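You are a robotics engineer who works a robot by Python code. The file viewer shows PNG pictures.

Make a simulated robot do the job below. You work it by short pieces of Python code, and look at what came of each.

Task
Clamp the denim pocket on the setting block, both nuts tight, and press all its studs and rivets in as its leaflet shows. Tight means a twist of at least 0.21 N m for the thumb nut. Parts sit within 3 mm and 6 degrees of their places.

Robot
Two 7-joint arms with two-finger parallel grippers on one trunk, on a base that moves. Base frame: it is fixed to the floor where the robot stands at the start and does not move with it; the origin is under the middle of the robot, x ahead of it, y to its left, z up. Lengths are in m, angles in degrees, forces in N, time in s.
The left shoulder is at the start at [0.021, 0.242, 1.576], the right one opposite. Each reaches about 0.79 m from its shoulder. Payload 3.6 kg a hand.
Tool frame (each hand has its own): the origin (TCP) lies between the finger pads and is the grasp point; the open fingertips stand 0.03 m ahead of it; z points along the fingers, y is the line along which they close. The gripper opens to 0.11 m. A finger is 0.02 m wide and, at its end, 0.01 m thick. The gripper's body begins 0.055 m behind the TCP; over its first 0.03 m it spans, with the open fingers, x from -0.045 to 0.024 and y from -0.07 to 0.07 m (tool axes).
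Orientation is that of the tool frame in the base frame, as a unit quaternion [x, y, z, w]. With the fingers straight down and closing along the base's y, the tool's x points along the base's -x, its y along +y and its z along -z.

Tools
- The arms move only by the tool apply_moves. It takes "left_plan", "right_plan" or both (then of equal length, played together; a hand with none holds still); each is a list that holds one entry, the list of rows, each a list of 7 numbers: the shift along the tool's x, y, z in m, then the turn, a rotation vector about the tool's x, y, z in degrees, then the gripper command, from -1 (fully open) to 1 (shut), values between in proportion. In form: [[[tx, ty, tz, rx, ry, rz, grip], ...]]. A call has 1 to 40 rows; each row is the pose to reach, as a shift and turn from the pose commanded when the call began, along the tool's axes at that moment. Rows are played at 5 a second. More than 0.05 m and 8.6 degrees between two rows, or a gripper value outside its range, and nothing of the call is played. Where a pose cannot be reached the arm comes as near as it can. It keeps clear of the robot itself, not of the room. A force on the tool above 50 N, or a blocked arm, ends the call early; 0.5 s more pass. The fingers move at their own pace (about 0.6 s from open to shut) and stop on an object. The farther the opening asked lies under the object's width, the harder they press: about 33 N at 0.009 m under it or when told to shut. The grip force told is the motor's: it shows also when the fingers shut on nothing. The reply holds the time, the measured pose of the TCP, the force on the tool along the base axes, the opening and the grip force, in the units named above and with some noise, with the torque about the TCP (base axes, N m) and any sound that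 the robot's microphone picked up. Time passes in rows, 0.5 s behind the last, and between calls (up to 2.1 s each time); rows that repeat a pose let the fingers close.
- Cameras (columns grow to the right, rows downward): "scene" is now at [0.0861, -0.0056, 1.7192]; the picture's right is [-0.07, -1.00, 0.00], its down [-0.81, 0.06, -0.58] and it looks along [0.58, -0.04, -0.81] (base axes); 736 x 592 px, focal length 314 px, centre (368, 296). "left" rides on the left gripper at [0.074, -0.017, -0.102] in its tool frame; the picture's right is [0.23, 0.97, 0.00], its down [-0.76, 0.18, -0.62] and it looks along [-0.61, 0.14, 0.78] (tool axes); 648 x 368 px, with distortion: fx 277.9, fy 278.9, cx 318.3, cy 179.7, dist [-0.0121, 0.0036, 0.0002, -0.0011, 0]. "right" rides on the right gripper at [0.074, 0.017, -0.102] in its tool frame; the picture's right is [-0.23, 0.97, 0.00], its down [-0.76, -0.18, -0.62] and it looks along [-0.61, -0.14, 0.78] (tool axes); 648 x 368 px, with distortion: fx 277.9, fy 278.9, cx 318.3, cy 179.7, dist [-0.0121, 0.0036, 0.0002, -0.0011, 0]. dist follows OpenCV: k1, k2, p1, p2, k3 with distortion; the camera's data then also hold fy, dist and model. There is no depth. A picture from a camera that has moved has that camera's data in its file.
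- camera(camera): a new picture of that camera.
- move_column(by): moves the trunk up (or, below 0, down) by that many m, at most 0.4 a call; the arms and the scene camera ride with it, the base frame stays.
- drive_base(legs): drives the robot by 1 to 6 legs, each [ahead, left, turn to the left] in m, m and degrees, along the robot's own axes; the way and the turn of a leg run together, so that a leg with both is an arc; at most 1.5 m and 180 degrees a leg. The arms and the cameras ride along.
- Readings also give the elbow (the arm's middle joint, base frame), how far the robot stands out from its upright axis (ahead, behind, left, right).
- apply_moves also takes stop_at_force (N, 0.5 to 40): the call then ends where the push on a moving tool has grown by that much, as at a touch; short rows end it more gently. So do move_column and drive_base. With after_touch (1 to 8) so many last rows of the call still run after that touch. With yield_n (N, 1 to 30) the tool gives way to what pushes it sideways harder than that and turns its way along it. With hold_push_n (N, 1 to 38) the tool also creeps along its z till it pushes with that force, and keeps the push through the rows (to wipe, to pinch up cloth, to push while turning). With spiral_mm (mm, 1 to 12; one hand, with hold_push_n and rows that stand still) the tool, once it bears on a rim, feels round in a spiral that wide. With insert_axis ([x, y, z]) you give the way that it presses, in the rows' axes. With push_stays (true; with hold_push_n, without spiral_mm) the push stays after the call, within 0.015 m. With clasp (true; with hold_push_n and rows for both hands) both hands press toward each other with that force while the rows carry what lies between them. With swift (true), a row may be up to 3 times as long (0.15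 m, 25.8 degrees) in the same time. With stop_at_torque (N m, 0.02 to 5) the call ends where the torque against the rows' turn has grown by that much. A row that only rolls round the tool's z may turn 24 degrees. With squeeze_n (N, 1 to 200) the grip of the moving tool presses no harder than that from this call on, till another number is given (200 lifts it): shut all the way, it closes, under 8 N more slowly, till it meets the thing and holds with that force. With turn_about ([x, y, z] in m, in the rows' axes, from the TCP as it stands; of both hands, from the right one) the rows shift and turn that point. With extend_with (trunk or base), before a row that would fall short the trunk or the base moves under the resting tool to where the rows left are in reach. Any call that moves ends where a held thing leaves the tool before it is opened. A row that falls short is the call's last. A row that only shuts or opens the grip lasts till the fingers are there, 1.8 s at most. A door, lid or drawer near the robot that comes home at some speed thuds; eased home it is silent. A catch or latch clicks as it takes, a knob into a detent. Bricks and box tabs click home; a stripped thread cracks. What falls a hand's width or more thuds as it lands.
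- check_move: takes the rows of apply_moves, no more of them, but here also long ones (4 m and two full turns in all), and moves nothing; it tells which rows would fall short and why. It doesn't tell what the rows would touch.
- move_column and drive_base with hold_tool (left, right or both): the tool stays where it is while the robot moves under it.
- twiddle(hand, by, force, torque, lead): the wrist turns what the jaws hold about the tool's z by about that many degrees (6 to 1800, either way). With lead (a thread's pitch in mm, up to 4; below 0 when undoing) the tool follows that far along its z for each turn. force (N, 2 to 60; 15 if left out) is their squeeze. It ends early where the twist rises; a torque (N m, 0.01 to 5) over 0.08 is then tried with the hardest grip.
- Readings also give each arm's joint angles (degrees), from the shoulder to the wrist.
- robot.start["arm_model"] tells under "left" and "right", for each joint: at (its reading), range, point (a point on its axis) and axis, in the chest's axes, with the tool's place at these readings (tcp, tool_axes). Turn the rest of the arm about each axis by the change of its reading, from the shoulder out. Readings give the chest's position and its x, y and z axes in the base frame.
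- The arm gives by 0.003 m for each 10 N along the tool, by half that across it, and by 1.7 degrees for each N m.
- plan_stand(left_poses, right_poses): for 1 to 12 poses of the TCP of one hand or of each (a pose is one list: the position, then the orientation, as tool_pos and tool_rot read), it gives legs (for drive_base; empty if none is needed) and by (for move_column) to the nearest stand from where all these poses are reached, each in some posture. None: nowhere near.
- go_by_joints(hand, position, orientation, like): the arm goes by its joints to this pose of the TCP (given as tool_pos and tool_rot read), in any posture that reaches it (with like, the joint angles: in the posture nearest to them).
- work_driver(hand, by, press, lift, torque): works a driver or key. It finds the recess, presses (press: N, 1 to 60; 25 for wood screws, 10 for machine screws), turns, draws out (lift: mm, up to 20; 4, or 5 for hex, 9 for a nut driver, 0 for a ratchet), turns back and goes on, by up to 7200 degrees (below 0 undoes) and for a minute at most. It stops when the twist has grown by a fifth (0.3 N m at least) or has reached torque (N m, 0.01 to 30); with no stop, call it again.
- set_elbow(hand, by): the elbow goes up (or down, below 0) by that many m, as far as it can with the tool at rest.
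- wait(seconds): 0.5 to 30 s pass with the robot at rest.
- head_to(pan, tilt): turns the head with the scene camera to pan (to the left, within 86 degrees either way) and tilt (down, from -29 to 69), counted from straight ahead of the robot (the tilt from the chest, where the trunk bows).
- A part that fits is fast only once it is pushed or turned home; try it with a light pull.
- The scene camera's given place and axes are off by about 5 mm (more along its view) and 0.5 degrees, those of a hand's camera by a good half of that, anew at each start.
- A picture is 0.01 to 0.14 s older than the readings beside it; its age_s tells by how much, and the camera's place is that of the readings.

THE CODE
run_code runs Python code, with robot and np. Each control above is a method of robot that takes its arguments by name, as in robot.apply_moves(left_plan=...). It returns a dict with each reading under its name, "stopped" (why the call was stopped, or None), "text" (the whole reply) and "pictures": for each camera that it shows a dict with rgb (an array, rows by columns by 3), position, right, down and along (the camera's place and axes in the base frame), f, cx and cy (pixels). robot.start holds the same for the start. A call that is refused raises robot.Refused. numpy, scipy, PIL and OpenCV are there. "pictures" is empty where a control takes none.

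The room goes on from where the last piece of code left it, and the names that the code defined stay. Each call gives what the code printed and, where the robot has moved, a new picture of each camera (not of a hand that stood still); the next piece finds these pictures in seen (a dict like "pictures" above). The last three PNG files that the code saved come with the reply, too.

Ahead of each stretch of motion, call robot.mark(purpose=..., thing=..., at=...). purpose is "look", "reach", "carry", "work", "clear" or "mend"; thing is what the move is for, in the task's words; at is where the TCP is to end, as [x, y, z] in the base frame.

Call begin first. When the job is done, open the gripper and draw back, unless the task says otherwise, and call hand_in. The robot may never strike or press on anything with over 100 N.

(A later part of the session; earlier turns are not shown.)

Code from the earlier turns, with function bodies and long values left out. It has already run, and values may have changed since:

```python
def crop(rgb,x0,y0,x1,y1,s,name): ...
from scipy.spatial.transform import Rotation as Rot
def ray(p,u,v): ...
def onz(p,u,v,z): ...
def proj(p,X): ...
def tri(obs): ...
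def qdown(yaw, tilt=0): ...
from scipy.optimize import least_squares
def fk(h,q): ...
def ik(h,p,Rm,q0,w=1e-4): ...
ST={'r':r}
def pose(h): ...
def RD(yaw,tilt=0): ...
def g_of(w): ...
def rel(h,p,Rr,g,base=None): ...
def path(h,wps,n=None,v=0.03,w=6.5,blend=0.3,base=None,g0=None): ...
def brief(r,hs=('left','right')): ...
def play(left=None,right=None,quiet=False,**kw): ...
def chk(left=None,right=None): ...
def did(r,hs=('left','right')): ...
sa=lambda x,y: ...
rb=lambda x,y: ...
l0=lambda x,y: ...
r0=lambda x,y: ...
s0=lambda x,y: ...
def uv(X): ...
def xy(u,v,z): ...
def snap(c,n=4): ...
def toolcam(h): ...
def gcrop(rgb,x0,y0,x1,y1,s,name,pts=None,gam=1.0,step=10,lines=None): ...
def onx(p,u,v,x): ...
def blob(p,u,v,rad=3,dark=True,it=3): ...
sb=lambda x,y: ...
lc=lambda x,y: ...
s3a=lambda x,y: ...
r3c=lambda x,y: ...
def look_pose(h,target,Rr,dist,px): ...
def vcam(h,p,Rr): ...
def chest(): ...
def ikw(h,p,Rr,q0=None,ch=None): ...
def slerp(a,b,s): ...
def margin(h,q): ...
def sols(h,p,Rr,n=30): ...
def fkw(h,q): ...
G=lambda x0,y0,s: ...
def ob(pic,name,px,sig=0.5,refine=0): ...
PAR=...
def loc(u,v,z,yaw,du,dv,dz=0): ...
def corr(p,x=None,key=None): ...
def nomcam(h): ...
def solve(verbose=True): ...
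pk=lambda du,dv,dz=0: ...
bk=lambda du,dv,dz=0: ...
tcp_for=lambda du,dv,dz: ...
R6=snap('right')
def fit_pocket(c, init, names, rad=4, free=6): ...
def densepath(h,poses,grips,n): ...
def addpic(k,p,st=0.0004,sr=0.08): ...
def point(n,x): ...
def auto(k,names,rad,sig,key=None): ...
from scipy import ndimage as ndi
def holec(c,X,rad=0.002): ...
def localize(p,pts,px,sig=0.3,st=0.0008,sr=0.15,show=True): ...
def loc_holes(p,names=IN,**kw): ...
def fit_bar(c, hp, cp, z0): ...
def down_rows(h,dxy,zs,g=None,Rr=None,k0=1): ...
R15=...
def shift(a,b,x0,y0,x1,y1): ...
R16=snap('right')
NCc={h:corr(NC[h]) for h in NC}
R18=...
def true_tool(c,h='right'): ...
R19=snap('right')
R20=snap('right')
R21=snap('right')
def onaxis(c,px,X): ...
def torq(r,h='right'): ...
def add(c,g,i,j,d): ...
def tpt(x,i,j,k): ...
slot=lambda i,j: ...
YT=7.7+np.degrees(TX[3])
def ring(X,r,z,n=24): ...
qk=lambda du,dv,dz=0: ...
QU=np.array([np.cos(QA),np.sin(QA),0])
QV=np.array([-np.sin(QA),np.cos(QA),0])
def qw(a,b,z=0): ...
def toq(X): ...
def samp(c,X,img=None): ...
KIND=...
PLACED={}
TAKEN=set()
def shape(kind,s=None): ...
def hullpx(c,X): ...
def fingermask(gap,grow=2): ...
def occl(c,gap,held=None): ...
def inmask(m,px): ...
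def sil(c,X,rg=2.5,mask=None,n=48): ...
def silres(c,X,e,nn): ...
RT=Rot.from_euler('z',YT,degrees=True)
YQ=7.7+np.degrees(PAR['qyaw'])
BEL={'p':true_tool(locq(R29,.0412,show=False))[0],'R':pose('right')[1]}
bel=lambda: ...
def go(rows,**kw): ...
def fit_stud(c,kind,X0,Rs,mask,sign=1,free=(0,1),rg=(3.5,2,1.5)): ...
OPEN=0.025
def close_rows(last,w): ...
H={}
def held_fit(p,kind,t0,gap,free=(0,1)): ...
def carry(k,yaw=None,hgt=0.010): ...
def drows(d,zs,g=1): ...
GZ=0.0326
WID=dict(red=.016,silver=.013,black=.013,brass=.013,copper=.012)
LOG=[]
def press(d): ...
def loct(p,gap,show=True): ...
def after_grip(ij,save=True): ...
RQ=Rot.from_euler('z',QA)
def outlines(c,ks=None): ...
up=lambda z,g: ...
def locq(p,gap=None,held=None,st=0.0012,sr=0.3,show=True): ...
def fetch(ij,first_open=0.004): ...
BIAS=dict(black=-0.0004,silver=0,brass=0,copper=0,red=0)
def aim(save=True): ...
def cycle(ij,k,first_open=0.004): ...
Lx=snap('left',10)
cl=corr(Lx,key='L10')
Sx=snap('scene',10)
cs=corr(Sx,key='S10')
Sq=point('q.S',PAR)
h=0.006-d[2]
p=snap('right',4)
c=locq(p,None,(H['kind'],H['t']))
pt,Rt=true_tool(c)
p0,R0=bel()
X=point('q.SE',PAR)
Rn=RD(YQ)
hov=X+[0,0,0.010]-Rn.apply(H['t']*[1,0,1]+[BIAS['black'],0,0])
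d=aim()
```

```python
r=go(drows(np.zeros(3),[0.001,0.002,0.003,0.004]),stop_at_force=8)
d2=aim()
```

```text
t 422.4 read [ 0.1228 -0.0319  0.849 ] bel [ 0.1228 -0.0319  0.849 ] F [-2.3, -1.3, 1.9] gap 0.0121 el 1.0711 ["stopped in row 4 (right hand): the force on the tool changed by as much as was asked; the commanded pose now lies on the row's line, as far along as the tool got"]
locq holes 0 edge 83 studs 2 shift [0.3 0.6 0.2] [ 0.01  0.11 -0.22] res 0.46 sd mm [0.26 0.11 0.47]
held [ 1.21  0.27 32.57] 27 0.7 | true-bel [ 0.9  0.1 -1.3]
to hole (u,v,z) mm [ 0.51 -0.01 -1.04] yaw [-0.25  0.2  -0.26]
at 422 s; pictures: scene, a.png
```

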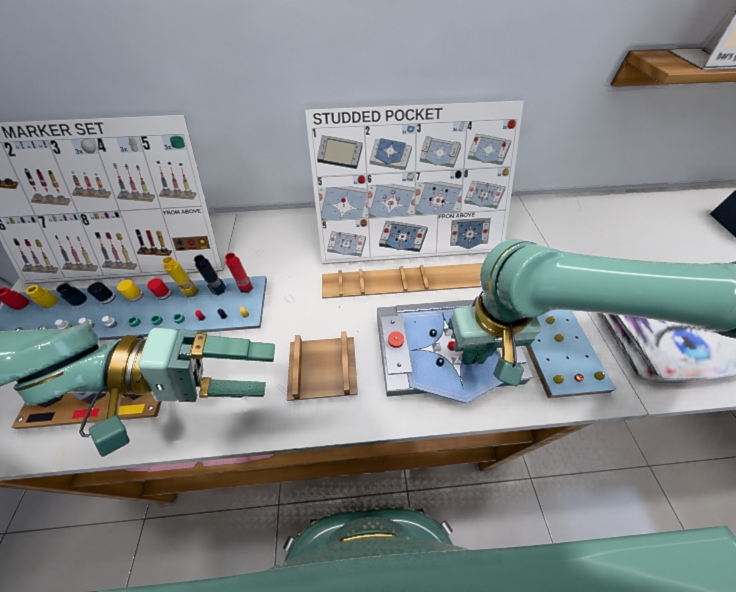

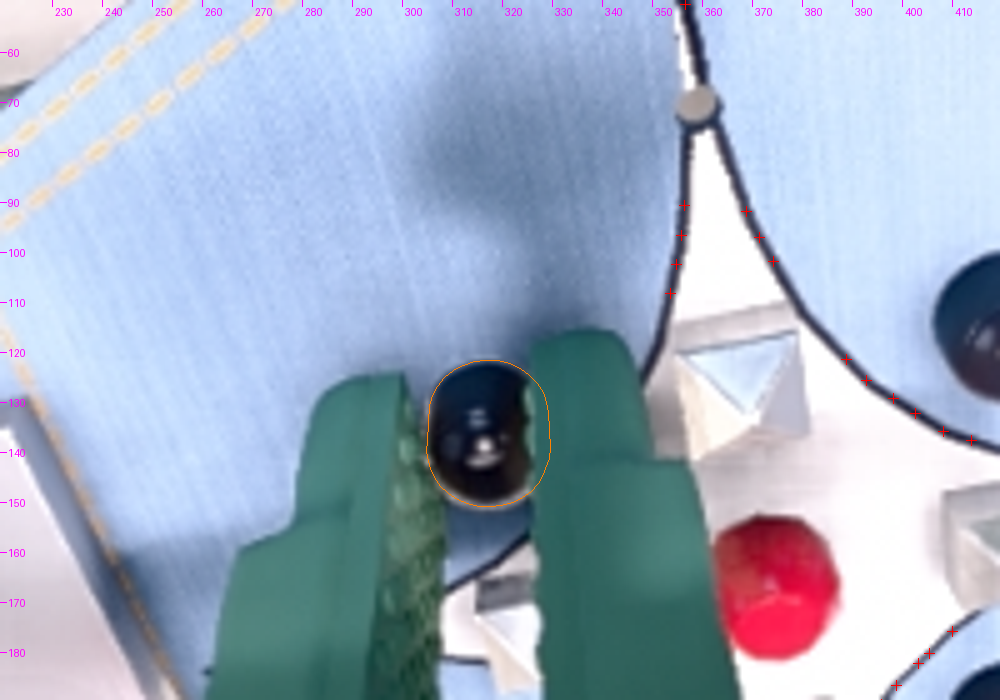

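```python
PLACED['SE']='black';F=np.array(r['right_contact_force']);BEL['p']=BEL['p']-F*[0.00015,0.00015,0.0003]*0.7
_holec=holec
def loct(p,gap,show=True):
    n=NCc['right'];c=dict(p);pb,Rb_=bel();c['position']=pb+Rb_.apply(n['position'])
    for k in('right','down','along'):c[k]=Rb_.apply(n[k])
    m=fingermask(gap);x=np.zeros(4);A=np.array([c['right'],c['down'],c['along']]).T
    def mk(x):
        q=dict(c);Z=Rot.from_euler('z',x[3]);q['position']=pb+x[:3]+Z.apply(c['position']-pb);q['right'],q['down'],q['along']=(Z.as_matrix()@A).T;return q
    for rg in(4,2.5,1.5):
        q=mk(x);D_=[];hp=[];hx=[]
        for ij,kind in KIND.items():
            if ij in TAKEN:
                X=slot(*ij)
                if np.linalg.norm((X-pb)[:2])>0.015 and (X-q['position'])@q['along']>0.05 and not inmask(m,proj(q,ring(X,0.005,0,8))).any():
                    h=holec(q,X,0.0029)
                    if h is not None and np.linalg.norm(h[0]-proj(q,X))<5:hp.append(X);hx.append(h[0])
                continue
            X=RT.apply(shape(kind))+slot(*ij)
            if ((X-q['position'])@q['along']).min()<0.05 or inmask(m,hullpx(q,X)).mean()>0.3:continue
            D_.append((X,*sil(q,X,rg,m,32)))
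        def f(y):
            q=mk(y);o=[silres(q,X,e,nn) for X,e,nn in D_]+[y[:2]/0.002,[y[2]/0.0007,y[3]/0.005]]
            if hp:o.append(((np.atleast_2d(proj(q,hp))-hx)/0.35).ravel())
            return np.concatenate(o)
        s=least_squares(f,x,x_scale=1e-3,loss='cauchy',f_scale=1.0);x=s.x
    if show:print('loct studs',len(D_),'holes',len(hp),'shift',(x[:3]*1000).round(2),np.degrees(x[3]).round(2),'res',np.sqrt((s.fun**2).mean()).round(2))
    return mk(x)
def leave_rows(first_open):
    g1=g_of(ST['r']['right_finger_gap']+first_open)
    return [[0,0,0,0,0,0,g1]]*2+[[0,0,-z,0,0,0,g1] for z in(0.003,0.008,0.014,0.021)],g1
def onward(pre,wps,g1,**kw):
    """path that continues from the last of the rows pre, in the same call"""
    p0,R0=bel();p1=p0+R0.apply(pre[-1][:3])
    rows=path('right',wps,base=(p1,R0),g0=g1,**kw)
    return pre+[list(map(float,np.r_[np.array(x[:3])+pre[-1][:3],x[3:]])) for x in rows]
def fetch(ij,first_open=0.004):
    kind=KIND[ij];tg=slot(*ij)+[0,0,GZ];p0,_=bel()
    robot.mark(purpose="reach",thing=kind+(" rivet" if kind=='copper' else " stud"),at=tg.tolist())
    pre,g1=leave_rows(first_open)
    rows=onward(pre,[(np.r_[p0[:2],0.890],None,None),(np.r_[tg[:2],0.884],RD(YT),g_of(OPEN)),(tg,None,None)],g1,v=0.03,blend=0.4)
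    rows+=close_rows(rows[-1],WID[kind])
    t=chk(right=rows);assert 'every row' in t,t
    r=go(rows);assert r['stopped'] is None
    assert abs(r['right_finger_gap']-WID[kind])<0.0025,'grip width'
    after_grip(ij)
    assert 'heard' not in r['text'],'a sound'
def press(d):
    h=-d[2];zs=[z for z in (h-0.0085,h-0.006,h-0.0045,h-0.003,h-0.002,h-0.001,h,h+0.001,h+0.002,h+0.003,h+0.004) if z>0]
    robot.mark(purpose="work",thing=H['kind']+(" rivet" if H['kind']=='copper' else " stud"),at=(bel()[0]+d).tolist())
    r=go(drows(d,zs),stop_at_force=6)
    snapped='snap' in r['text'] and 'pop' not in r['text']
    d2=aim()
    LOG.append((H['k'],H['kind'],snapped,(d2*1000).round(2)))
    ok=snapped and d2[2]>-0.0014 and np.linalg.norm(d2[:2])<0.0013
    if ok:
        PLACED[H['k']]=H['kind']
        F=np.array(r['right_contact_force']);BEL['p']=BEL['p']-F*[0.00015,0.00015,0.0003]*0.7
    print('SEATED' if ok else 'NOT SEATED',H['k'])
    return ok
def cycle(ij,k,first_open=0.004,yaw=None):
    print('==',KIND[ij],ij,'->',k)
    fetch(ij,first_open);carry(k,yaw);d=aim()
    if np.linalg.norm(d[:2])>0.003 or H['c']['sd'][:2].max()>0.00035 or abs(H['t2'][0]-H['t'][0])>0.0007:
        print('check before pressing');H['d']=d;return False
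    return press(d)
ok=cycle((3,1),'NN')
```

```text
== brass (3, 1) -> NN
t 427.8 read [ 0.1969 -0.2072  0.8312] bel [ 0.1965 -0.2082  0.8304] F [0.6, 0.3, 2.5] gap 0.0121 el 1.095 []
loct studs 2 holes 4 shift [2.54 0.58 0.72] 0.17 res 0.35
stud base in tool: by grid [ 2.62 -0.21 32.72] by outline [ 2.71  0.07 32.72] 29 0.46
t 430.8 read [ 0.2061 -0.0041  0.8556] bel [ 0.2099 -0.0038  0.8568] F [0.3, 0.3, -0.7] gap 0.0121 el 1.0732 []
locq holes 2 edge 77 studs 4 shift [1.7 1.1 1.2] [-0.03  0.05 -0.05] res 0.42 sd mm [0.06 0.05 0.18]
held [ 2.56 -0.05 32.72] 28 0.53 | true-bel [-1.2 -0.5 -1.4]
to hole (u,v,z) mm [ 1.11  0.4  -8.65] yaw [0.02 0.07 0.01]
t 433.6 read [ 0.2085 -0.0041  0.8475] bel [ 0.2085 -0.0041  0.8475] F [0.7, -2.5, 2.4] gap 0.0121 el 1.0677 ['heard: snap', "stopped in row 11 (right hand): the force on the tool changed by as much as was asked; the commanded pose now lies on the row's line, as far along as the tool got"]
locq holes 2 edge 79 studs 4 shift [-0.1  0.4  0.6] [-0.1   0.26 -0.3 ] res 0.42 sd mm [0.06 0.05 0.16]
held [ 2.59  0.01 32.72] 29 0.41 | true-bel [ 1.1  0.6 -0.4]
to hole (u,v,z) mm [ 0.15 -0.09 -0.24] yaw [-0.03  0.1  -0.1 ]
SEATED NN
at 434 s; pictures: scene, right, c.png, a.png
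```

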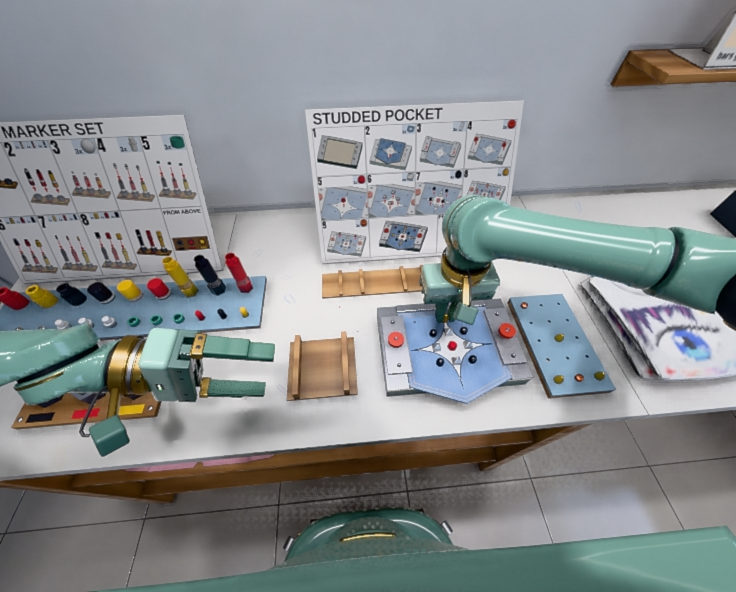

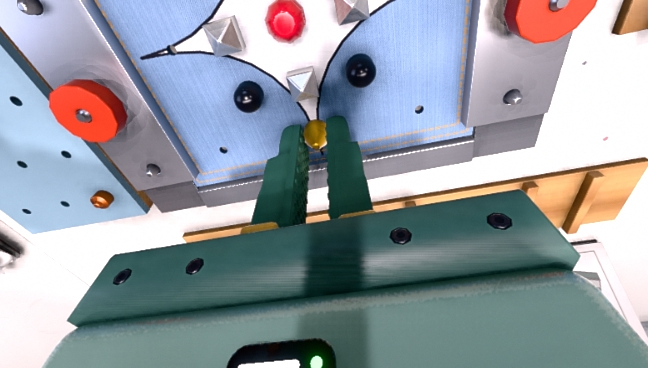

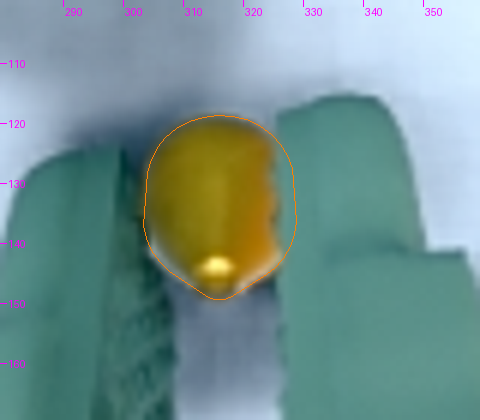

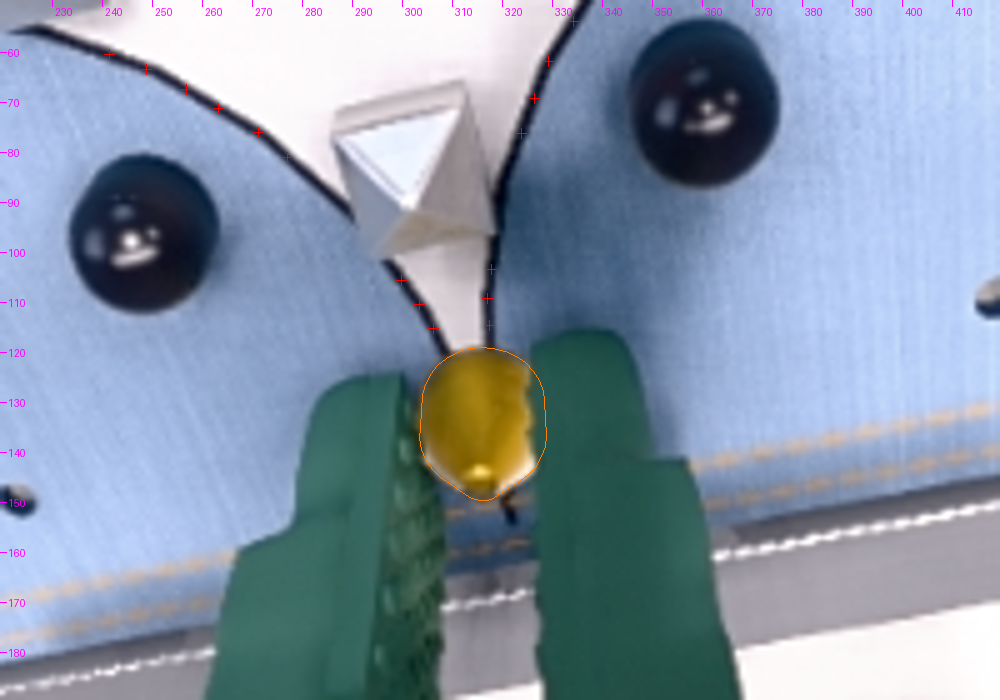

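```python
ok=cycle((2,1),'WW',0.007,YQ+90)
```

```text
== brass (2, 1) -> WW
t 438.7 read [ 0.1546 -0.2084  0.831 ] bel [ 0.1585 -0.2085  0.8304] F [0.0, 0.2, 2.1] gap 0.0121 el 1.1082 []
loct studs 0 holes 6 shift [-0.22  0.21  0.14] 0.16 res 0.32
stud base in tool: by grid [-0.18 -0.26 32.14] by outline [ 0.07 -0.06 32.14] 25 0.53
t 443.5 read [0.1487 0.0512 0.8562] bel [0.1509 0.0521 0.8562] F [-0.1, 0.2, 0.4] gap 0.0121 el 1.0479 []
locq holes 1 edge 79 studs 5 shift [-0.3  0.8 -0.2] [-0.45 -0.06 -0.2 ] res 0.43 sd mm [0.06 0.06 0.24]
held [ 0.18  0.08 32.14] 24 0.53 | true-bel [-1.4 -0.   0.8]
to hole (u,v,z) mm [  1.29   0.31 -10.77] yaw [89.63  0.61 -0.24]
t 445.9 read [0.151  0.0511 0.8456] bel [0.151  0.0511 0.8456] F [-0.3, -1.9, 2.2] gap 0.0121 el 1.0432 ['heard: snap', "stopped in row 9 (right hand): the force on the tool changed by as much as was asked; the commanded pose now lies on the row's line, as far along as the tool got"]
locq holes 1 edge 78 studs 5 shift [-0.3  0.9  1.8] [-0.43 -0.14 -0.27] res 0.46 sd mm [0.07 0.06 0.23]
held [ 0.03  0.14 32.14] 24 0.55 | true-bel [-0.3  0.9  1.2]
to hole (u,v,z) mm [ 0.02  0.35 -0.52] yaw [89.62  0.63 -0.24]
SEATED WW
at 446 s; pictures: scene, right, c.png, a.png
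```

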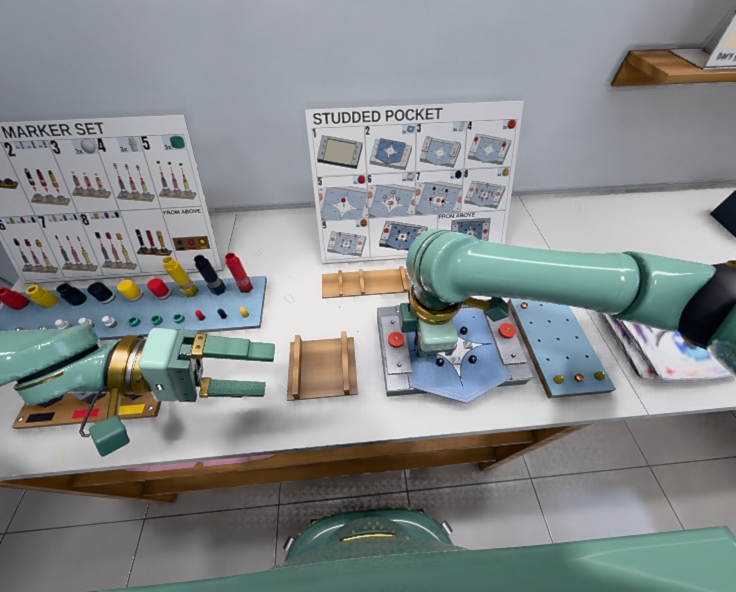

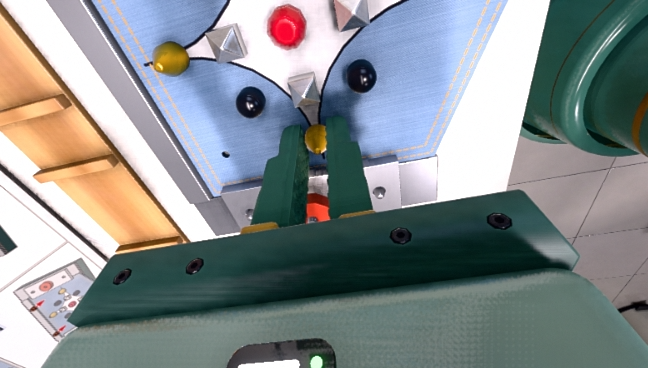

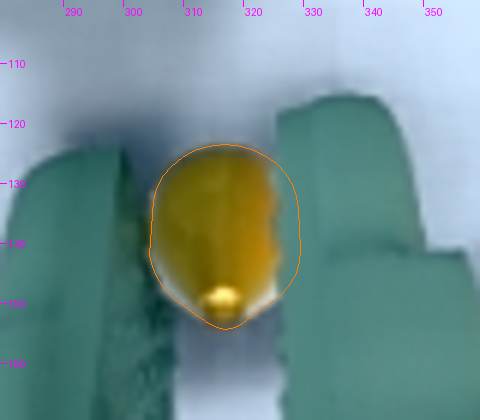

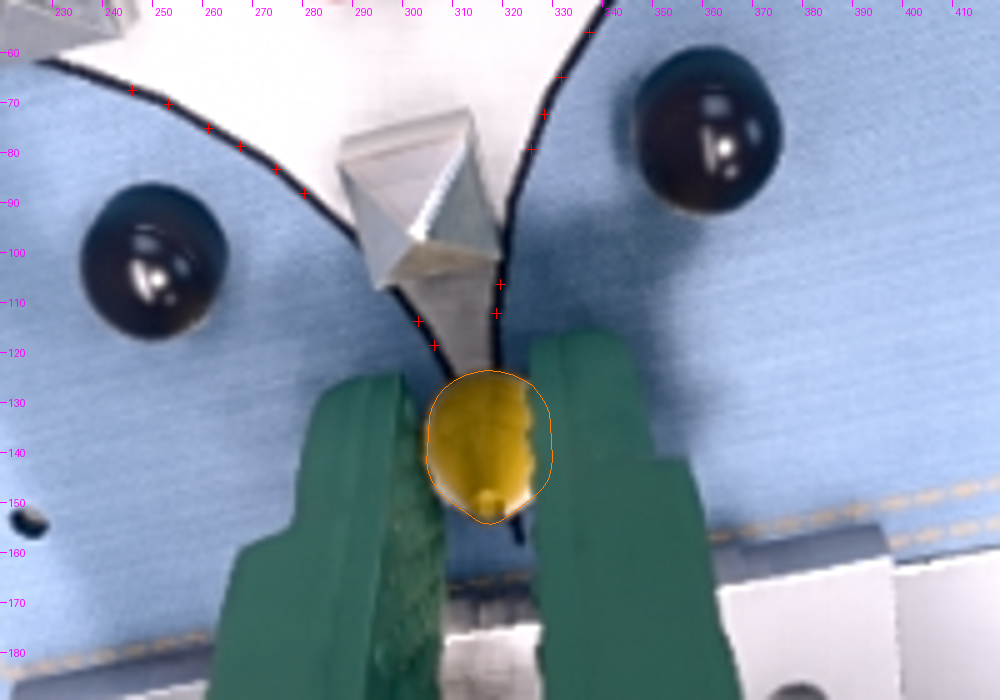

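```python
def fetch(ij,first_open=0.004,yaw=None):
    kind=KIND[ij];tg=slot(*ij)+[0,0,GZ];p0,_=bel();yaw=YT if yaw is None else yaw
    pre,g1=leave_rows(first_open)
    rows=onward(pre,[(np.r_[p0[:2],0.890],None,None),(np.r_[tg[:2],0.884],RD(yaw),g_of(OPEN)),(tg,None,None)],g1,v=0.03,blend=0.4)
    rows+=close_rows(rows[-1],WID[kind])
    t=chk(right=rows);assert 'every row' in t,t
    robot.mark(purpose="reach",thing=kind+(" rivet" if kind=='copper' else " stud"),at=tg.tolist())
    r=go(rows);assert r['stopped'] is None
    assert abs(r['right_finger_gap']-WID[kind])<0.0025,'grip width'
    after_grip(ij)
    assert 'heard' not in r['text'],'a sound'
def cycle(ij,k,first_open=0.004,yaw=None,pyaw=None):
    print('==',KIND[ij],ij,'->',k)
    fetch(ij,first_open,pyaw);carry(k,yaw);d=aim()
    if np.linalg.norm(d[:2])>0.003 or H['c']['sd'][:2].max()>0.00035 or abs(H['t2'][0]-H['t'][0])>0.0007:
        print('check before pressing');H['d']=d;return False
    return press(d)
ok=cycle((0,0),'EE',0.007,YQ+90,YQ+90)
```

```text
== brass (0, 0) -> EE
t 451.6 read [ 0.0816 -0.1722  0.8301] bel [ 0.0822 -0.1729  0.8304] F [-0.4, 0.3, 0.1] gap 0.0125 el 1.1114 []
loct studs 2 holes 9 shift [0.49 0.26 0.27] 0.25 res 0.39
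stud base in tool: by grid [ 0.22  0.56 32.27] by outline [ 0.46 -0.37 32.27] 29 0.6
t 454.0 read [ 0.1504 -0.0606  0.8557] bel [ 0.1512 -0.0595  0.8564] F [-0.8, -0.3, -0.4] gap 0.0125 el 1.068 []
locq holes 1 edge 34 studs 0 shift [-0.1 -1.3  1.4] [ 0.04  0.   -0.13] res 0.3 sd mm [0.1  0.25 0.37]
held [ 0.38 -0.16 32.27] 26 0.44 | true-bel [-0.3 -0.1 -0.9]
to hole (u,v,z) mm [ 0.55  0.09 -9.12] yaw [90.13  0.13  0.11]
t 456.9 read [ 0.1508 -0.0599  0.8478] bel [ 0.1508 -0.0599  0.8478] F [-2.0, -1.0, 1.8] gap 0.0125 el 1.0596 ['heard: snap', "stopped in row 11 (right hand): the force on the tool changed by as much as was asked; the commanded pose now lies on the row's line, as far along as the tool got"]
locq holes 1 edge 13 studs 0 shift [ 0.3  0.6 -0.1] [ 0.08 -0.02 -0.03] res 0.28 sd mm [0.16 0.35 0.5 ]
held [ 0.38 -0.1  32.27] 26 0.58 | true-bel [ 0.6  0.2 -1.7]
to hole (u,v,z) mm [-0.04  0.2   0.24] yaw [90.17 -0.02  0.07]
SEATED EE
at 457 s; pictures: scene, right, c.png, a.png
```

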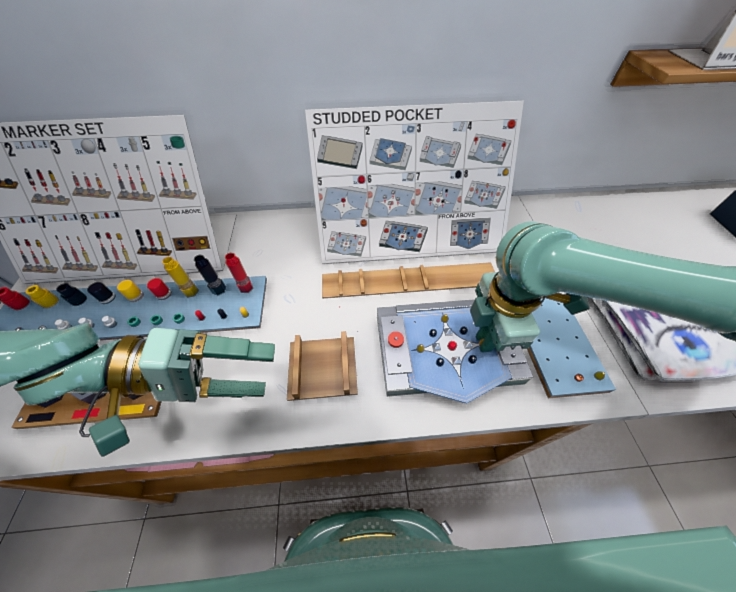

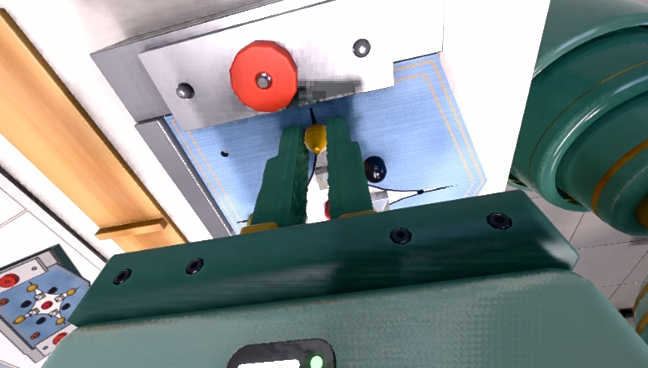

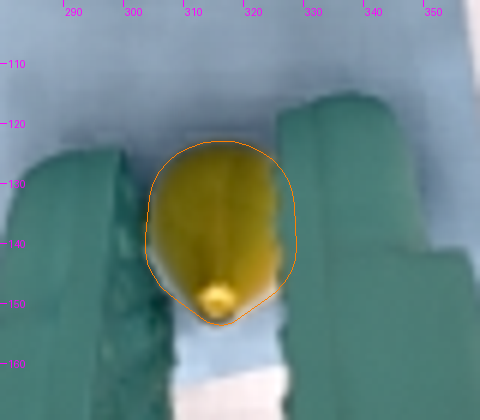

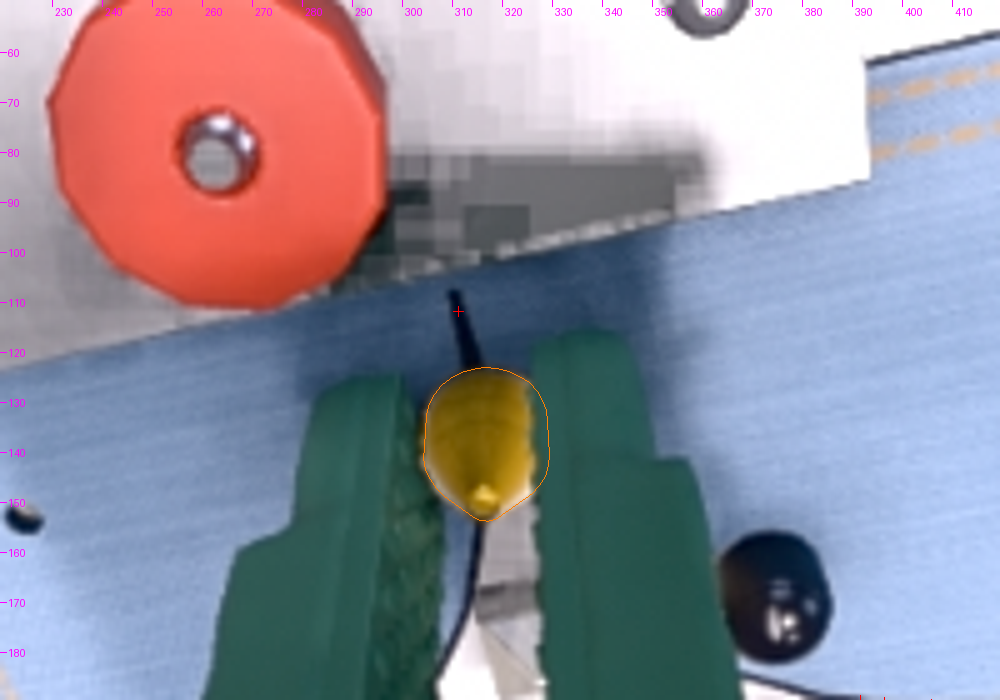

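```python
ok=cycle((0,2),'SS',0.007)
```

```text
== brass (0, 2) -> SS
t 463.9 read [ 0.0819 -0.2466  0.8319] bel [ 0.0827 -0.2451  0.8304] F [-0.5, 0.4, 0.2] gap 0.0125 el 1.1441 []
loct studs 1 holes 3 shift [ 1.54 -0.26  0.31] 0.15 res 0.34
stud base in tool: by grid [ 1.44  0.48 32.31] by outline [ 0.96 -0.14 32.31] 28 0.35
t 467.4 read [ 0.0934 -0.0041  0.8562] bel [ 0.0961 -0.0041  0.8564] F [-0.9, 0.1, -0.4] gap 0.0122 el 1.0572 []
locq holes 0 edge 31 studs 0 shift [ 0.4  0.9 -1.2] [-0.07  0.05 -0.09] res 0.44 sd mm [0.74 0.13 0.89]
held [ 0.98 -0.32 32.31] 25 0.53 | true-bel [-0.4  0.1 -1. ]
to hole (u,v,z) mm [ 0.38 -0.33 -8.99] yaw [-0.49 -0.05  0.19]
check before pressing
at 467 s; pictures: scene, right, c.png, a.png
```

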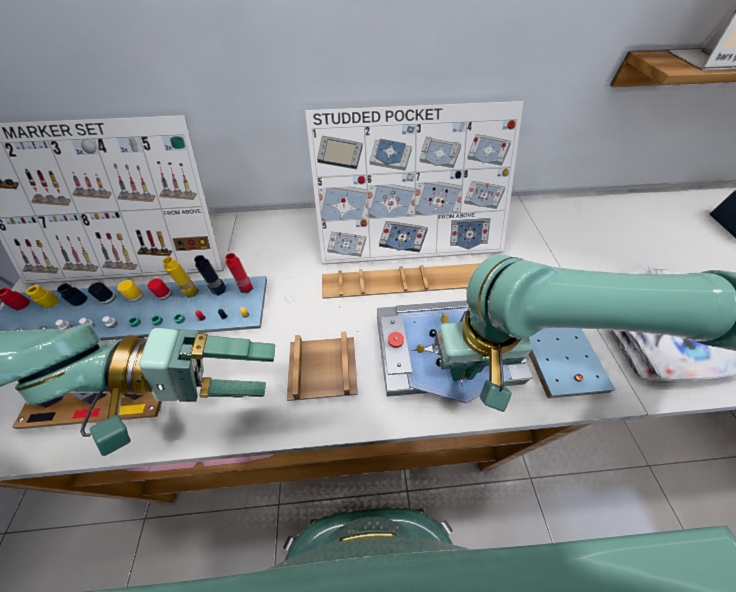

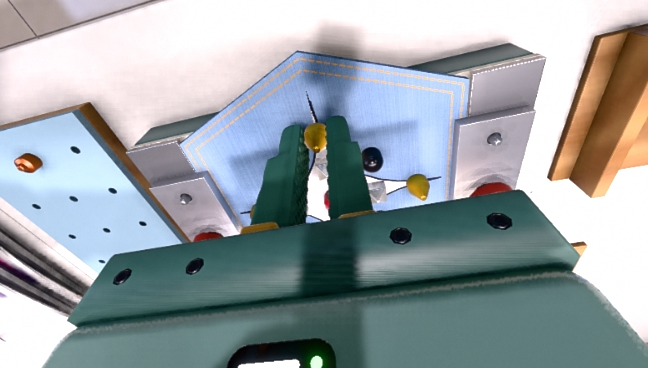

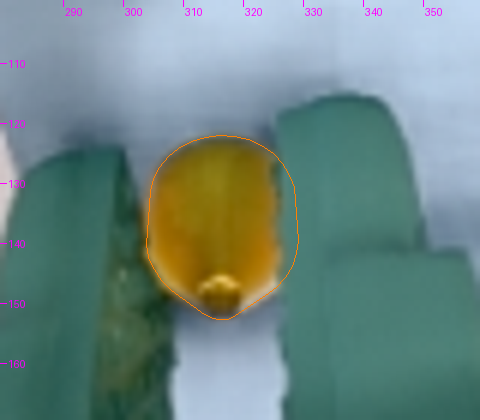

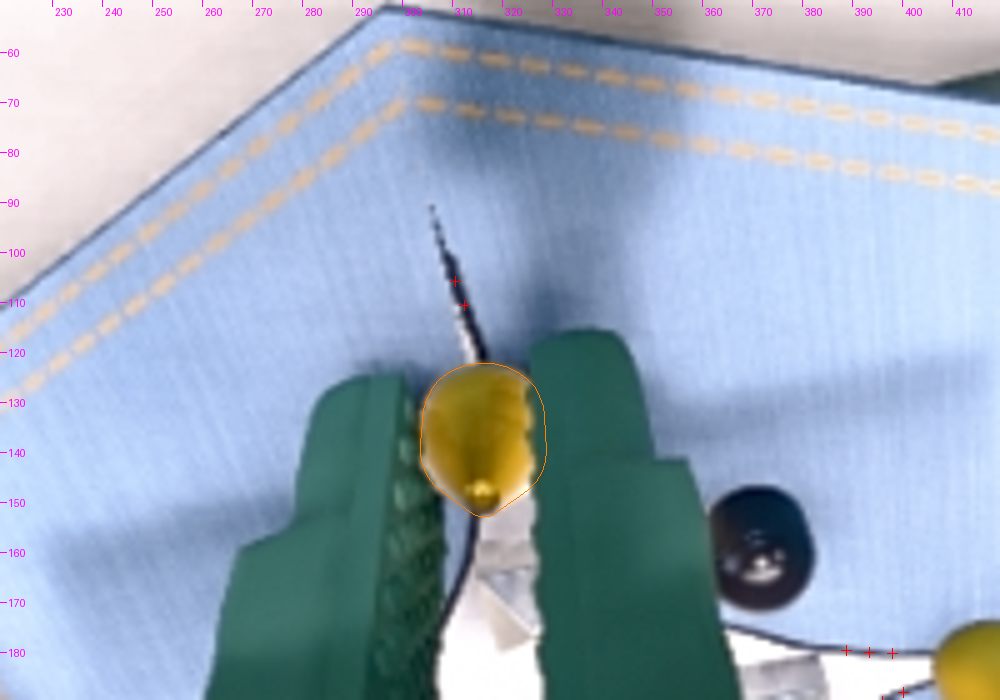

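```python
def yel(p):a=p['rgb'].astype(float);return ndi.gaussian_filter(a[...,0]-a[...,2],0.6)
# seam lines in the pocket's frame, measured in well-located earlier views
tipq=np.array([-PAR['pt'],0.]);SE_=[]
for s in(1,-1):
    cor=np.array([-PAR['pn'],s*PAR['pw']]);e=(cor-tipq)/np.linalg.norm(cor-tipq);nrm=np.array([s*e[1],-s*e[0]])
    SE_.append((tipq+np.arange(0.008,0.078,0.002)[:,None]*e,nrm))
    SE_.append((np.c_[np.arange(-0.056,-0.045,0.002),np.full(6,s*PAR['pw'])],np.array([0,-s*1.])))
def seam_off(c,Pq,nrm,t0,rg,mask):
    t=t0+np.arange(-rg,rg+1e-6,0.0001);Q=Pq[:,None]+t[None,:,None]*nrm;px=proj(c,qw(Q[...,0],Q[...,1]).reshape(-1,3))
    I=ndi.map_coordinates(yel(c),[px[:,1],px[:,0]],order=3,mode='nearest').reshape(Q.shape[:2]);k=I.argmax(1);ii=np.arange(len(k))
    ok=~inmask(mask,px).reshape(I.shape).any(1)&(k>2)&(k<len(t)-3)&(I[ii,k]-I.min(1)>20)
    return t[k],px.reshape(len(k),-1,2)[ii,k],ok
_P=dict(PLACED);PLACED.clear();refs=[(locq(p,g_,show=False),g_) for p,g_ in((R15,.039),(R16,.039),(R18,.026),(R19,.026),(R20,.026),(R21,.0417),(R6,.11))][:-1];PLACED.update(_P)
OFF={}
for i,(Pq,nrm) in enumerate(SE_):
    for j,t0 in enumerate((0.0035,0.008)):
        v=[];w=[]
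        for c_,g_ in refs:
            t,px,ok=seam_off(c_,Pq,nrm,t0,0.002,fingermask(g_));v+=list(t[ok]);w+=list(np.nonzero(ok)[0])
        if len(v)>8:
            co=np.polyfit(w,v,1) if len(set(w))>12 else np.array([0,np.median(v)]);OFF[i,j]=np.polyval(co,np.arange(len(Pq)));print(i,j,len(v),(OFF[i,j][[0,-1]]*1000).round(2),np.std(v-np.polyval(co,w)).round(5))
def refine(c0,gap,held,studs):
    A=np.array([c0['right'],c0['down'],c0['along']]).T
    def mk(x):
        q=dict(c0);q['position']=c0['position']+x[:3];q['right'],q['down'],q['along']=(Rot.from_rotvec(x[3:]).as_matrix()@A).T;return q
    x=np.zeros(6);fm=fingermask(gap,2)
    for it in range(3):
        c=mk(x);m=occl(c,gap,held);Ls=[]
        for (i,j),off in OFF.items():
            Pq,nrm=SE_[i];P2=Pq+off[:,None]*nrm;t,px,ok=seam_off(c,P2,nrm,0,0.0018,m)
            if ok.sum()<2:continue
            E0=qw(P2[ok,0],P2[ok,1]);d=proj(c,qw(P2[ok,0]+0.001*nrm[1],P2[ok,1]-0.001*nrm[0]))-proj(c,E0);nn=np.c_[-d[:,1],d[:,0]];nn/=np.linalg.norm(nn,axis=1)[:,None];Ls.append((E0,px[ok],nn))
        D_=[(X,*sil(c,X,2.5,fm,32)) for X in[RQ.apply(shape(PLACED[k]))+point('q.'+k,PAR) for k in studs]]
        s=least_squares(lambda y:np.concatenate([y[:3]/0.0012,y[3:]/0.005]+[((proj(mk(y),E0)-px)*nn).sum(1)/0.5 for E0,px,nn in Ls]+[silres(mk(y),X,e,n_)/0.8 for X,e,n_ in D_]),x,x_scale=1e-3,loss='soft_l1');x=s.x
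    tip=lambda y:(lambda a:a[0]+a[1].apply([0,0,0.04]))(true_tool(mk(y)))
    J=np.array([(tip(x+1e-5*np.eye(6)[i])-tip(x))/1e-5 for i in range(6)]).T
    print('seam pts',sum(len(l[0]) for l in Ls),'shift',(x[:3]*1000).round(2),'res',np.sqrt((s.fun[6:]**2).mean()).round(2),'sd',(np.sqrt(np.diag(J@np.linalg.inv(s.jac.T@s.jac)@J.T))*1000).round(2))
    return mk(x)
c=refine(H['c'],0.0122,('brass',H['t2']),['SW','WW']);pt,Rt=true_tool(c)
d=point('q.SS',PAR)-(pt+Rt.apply(H['t2']));print((np.array([d@QU,d@QV,d[2]])*1000).round(2))
gcrop(c['rgb'],160,35,490,215,4.4,'a.png',lines=outlines(c)+[proj(c,qw(*(SE_[i][0]+o[:,None]*SE_[i][1]).T)) for (i,j),o in OFF.items()])
```

```text
0 0 140 [2.98 2.89] 0.0003
0 1 140 [8.37 8.3 ] 0.0002
1 0 20 [2.6 2.6] 6e-05
1 1 21 [8.1 8.1] 7e-05
2 0 142 [2.94 3.07] 0.00024
2 1 151 [8.34 8.41] 0.00018
3 1 13 [8.1 8.1] 0.0001
seam pts 158 shift [-0.66 -0.12  0.02] res 0.3 sd [0.05 0.07 0.15]
[ 0.58 -0.42 -9.24]
at 467 s; pictures: a.png
```

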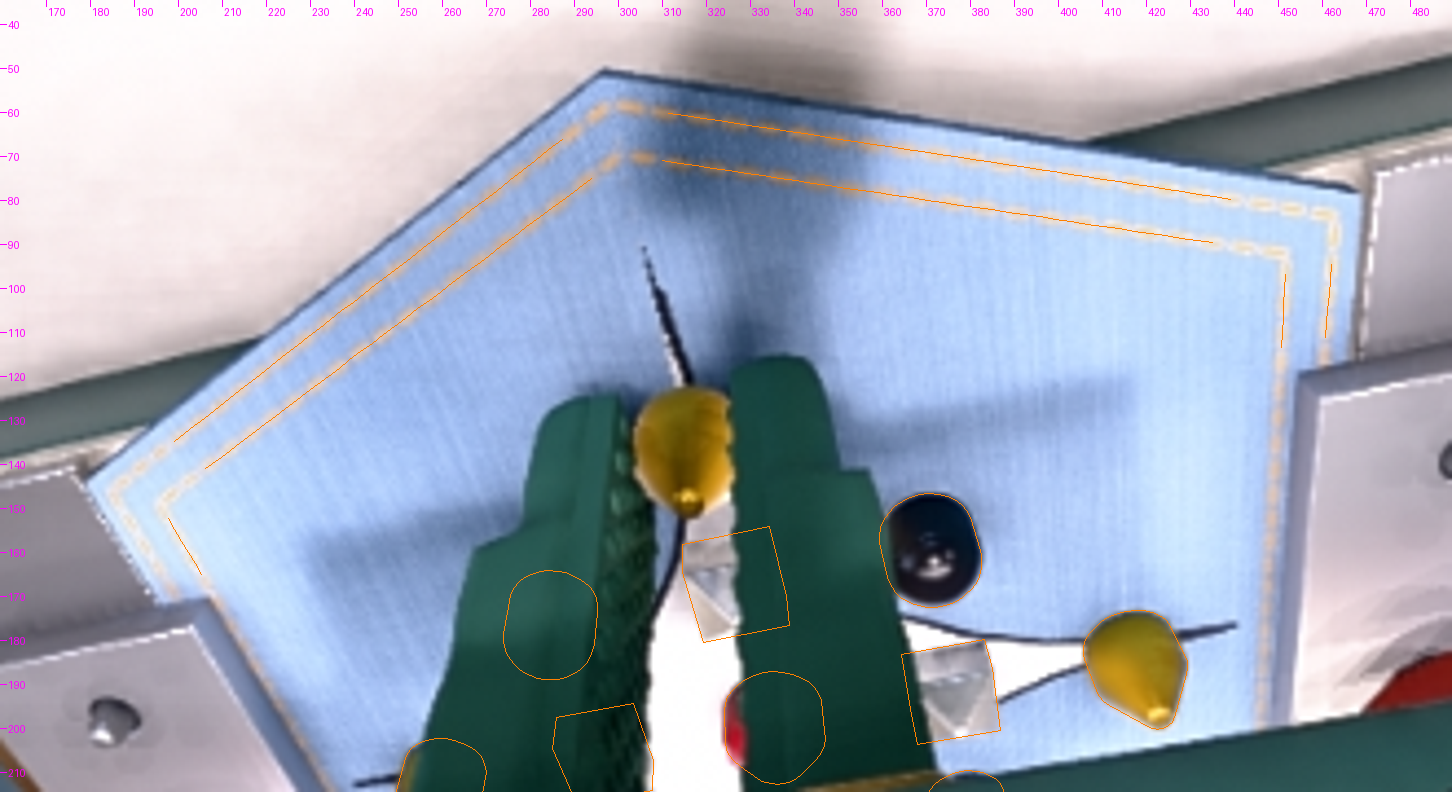

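```python
BEL['p']=pt
ok=press(d)
c=refine(H['c'],0.0122,('brass',H['t2']),['SW','WW']);pt,Rt=true_tool(c)
d2=point('q.SS',PAR)-(pt+Rt.apply(H['t2']));print((np.array([d2@QU,d2@QV,d2[2]])*1000).round(2),LOG[-1])
BEL['p']=pt-np.array(ST['r']['right_contact_force'])*[0.00015,0.00015,0.0003]*0.7
```

```text
t 470.1 read [ 0.0941 -0.0033  0.8465] bel [ 0.0941 -0.0033  0.8465] F [-0.3, 0.5, 0.3] gap 0.0122 el 1.0526 ['heard: snap', "stopped in row 11 (right hand): the force on the tool changed by as much as was asked; the commanded pose now lies on the row's line, as far along as the tool got"]
locq holes 0 edge 20 studs 0 shift [0.4 0.  0.2] [-0.02 -0.1  -0.05] res 0.39 sd mm [0.75 0.16 0.89]
held [ 0.91 -0.14 32.31] 24 0.33 | true-bel [ 2.6 -0.4 -0.7]
to hole (u,v,z) mm [-0.64 -0.26  0.57] yaw [-0.23 -0.14  0.17]
SEATED SS
seam pts 158 shift [-1.07  0.01  0.29] res 0.29 sd [0.07 0.06 0.13]
[ 0.03 -0.23  0.05] ('SS', 'brass', True, array([-0.6 , -0.34,  0.57]))
at 470 s; pictures: scene, right, a.png
```

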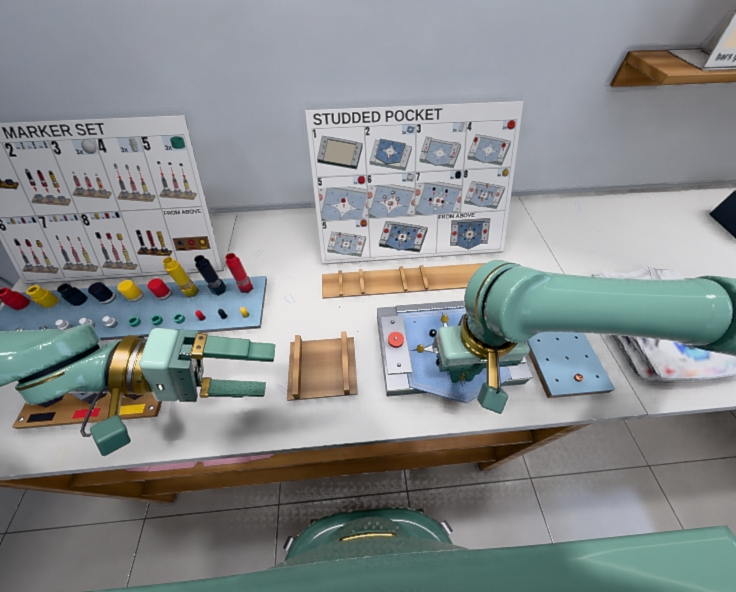

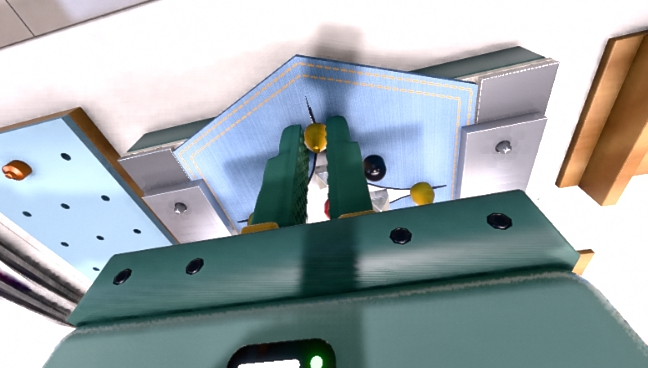

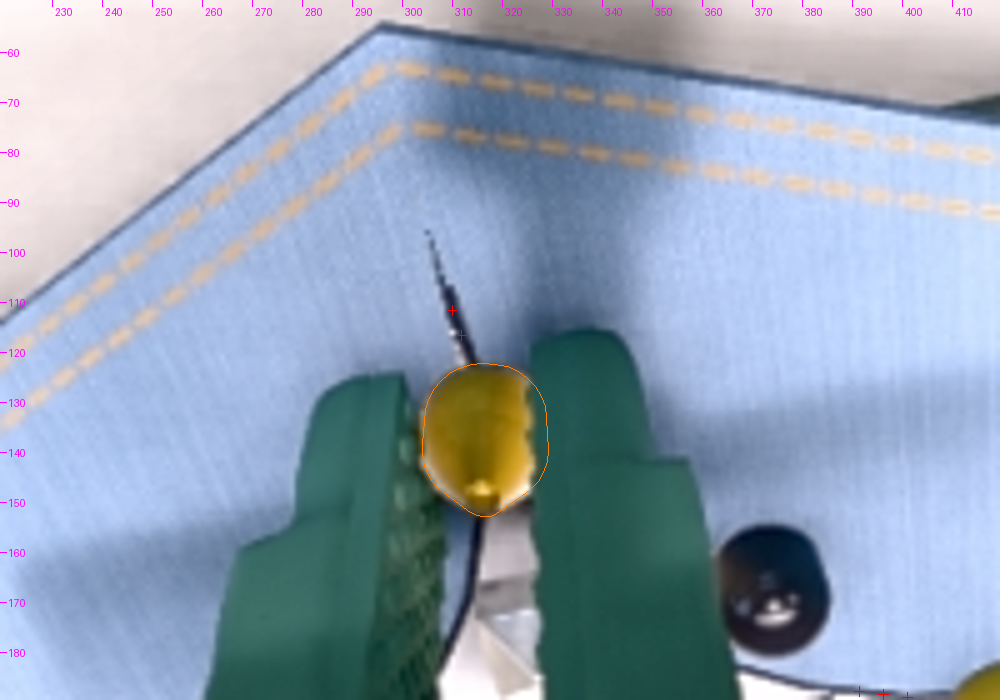

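```python
import inspect
print(PLACED, TAKEN)
print(BEL)
print(point('q.RL',PAR), point('q.RR',PAR), slot(0,1), slot(4,0))
```

```text
{'C': 'red', 'N': 'silver', 'W': 'silver', 'E': 'silver', 'S': 'silver', 'NW': 'black', 'NE': 'black', 'SW': 'black', 'SE': 'black', 'NN': 'brass', 'WW': 'brass', 'EE': 'brass', 'SS': 'brass'} {(1, 2), (2, 1), (0, 0), (3, 1), (1, 1), (2, 0), (4, 2), (3, 0), (0, 2), (2, 2), (1, 0), (3, 2), (4, 1)}
{'p': array([ 0.6736, -0.1912,  0.8463]), 'R': Rotation.from_matrix(array([[-0.9908, -0.1356,  0.0014],
                            [-0.1356,  0.9908,  0.0024],
                            [-0.0018,  0.0022, -1.    ]]))}
[ 0.7761 -0.1205  0.8141] [ 0.7916 -0.2314  0.8141] [ 0.6877 -0.3961  0.7978] [ 0.8332 -0.3389  0.7978]
at 470 s; pictures: none, as the robot has not moved
```

```python
print(KIND[(0,1)],KIND[(4,0)],WID,BIAS)
ok=cycle((0,1),'RL',0.007)
print(ok)
```

```text
copper copper {'red': 0.016, 'silver': 0.013, 'black': 0.013, 'brass': 0.013, 'copper': 0.012} {'black': -0.0004, 'silver': 0, 'brass': 0, 'copper': 0, 'red': 0}
== copper (0, 1) -> RL
t 475.2 read [ 0.0802 -0.2089  0.8308] bel [ 0.0825 -0.209   0.8304] F [-0.2, 0.0, 0.0] gap 0.0109 el 1.1321 []
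loct studs 0 holes 2 shift [ 0.07 -0.25  0.03] 0.02 res 0.08
stud base in tool: by grid [-0.04  0.28 32.03] by outline [ 0.6  -0.19 32.03] 26 0.14
t 479.3 read [0.2052 0.0519 0.856 ] bel [0.2075 0.0524 0.8561] F [0.6, 0.6, 0.1] gap 0.0109 el 1.0613 []
locq holes 1 edge 102 studs 8 shift [1.  1.4 1.4] [ 0.03  0.15 -0.1 ] res 0.41 sd mm [0.06 0.08 0.31]
held [ 0.64 -0.01 32.03] 25 0.53 | true-bel [-0.5 -0.2  0.1]
to hole (u,v,z) mm [  0.69   0.02 -10.1 ] yaw [-0.03  0.14 -0.1 ]
t 482.1 read [0.2038 0.0519 0.8456] bel [0.2038 0.0519 0.8456] F [-0.9, -0.1, 1.6] gap 0.0109 el 1.0518 ['heard: snap', "stopped in row 11 (right hand): the force on the tool changed by as much as was asked; the commanded pose now lies on the row's line, as far along as the tool got"]
locq holes 1 edge 106 studs 8 shift [ 0.4  0.2 -0. ] [ 0.15  0.18 -0.16] res 0.4 sd mm [0.06 0.09 0.3 ]
held [ 0.6  -0.13 32.03] 26 0.19 | true-bel [3.6 1.3 0.7]
to hole (u,v,z) mm [ 0.15 -0.36 -0.16] yaw [-0.02  0.22 -0.04]
SEATED RL
True
at 482 s; pictures: scene, right, c.png, a.png
```

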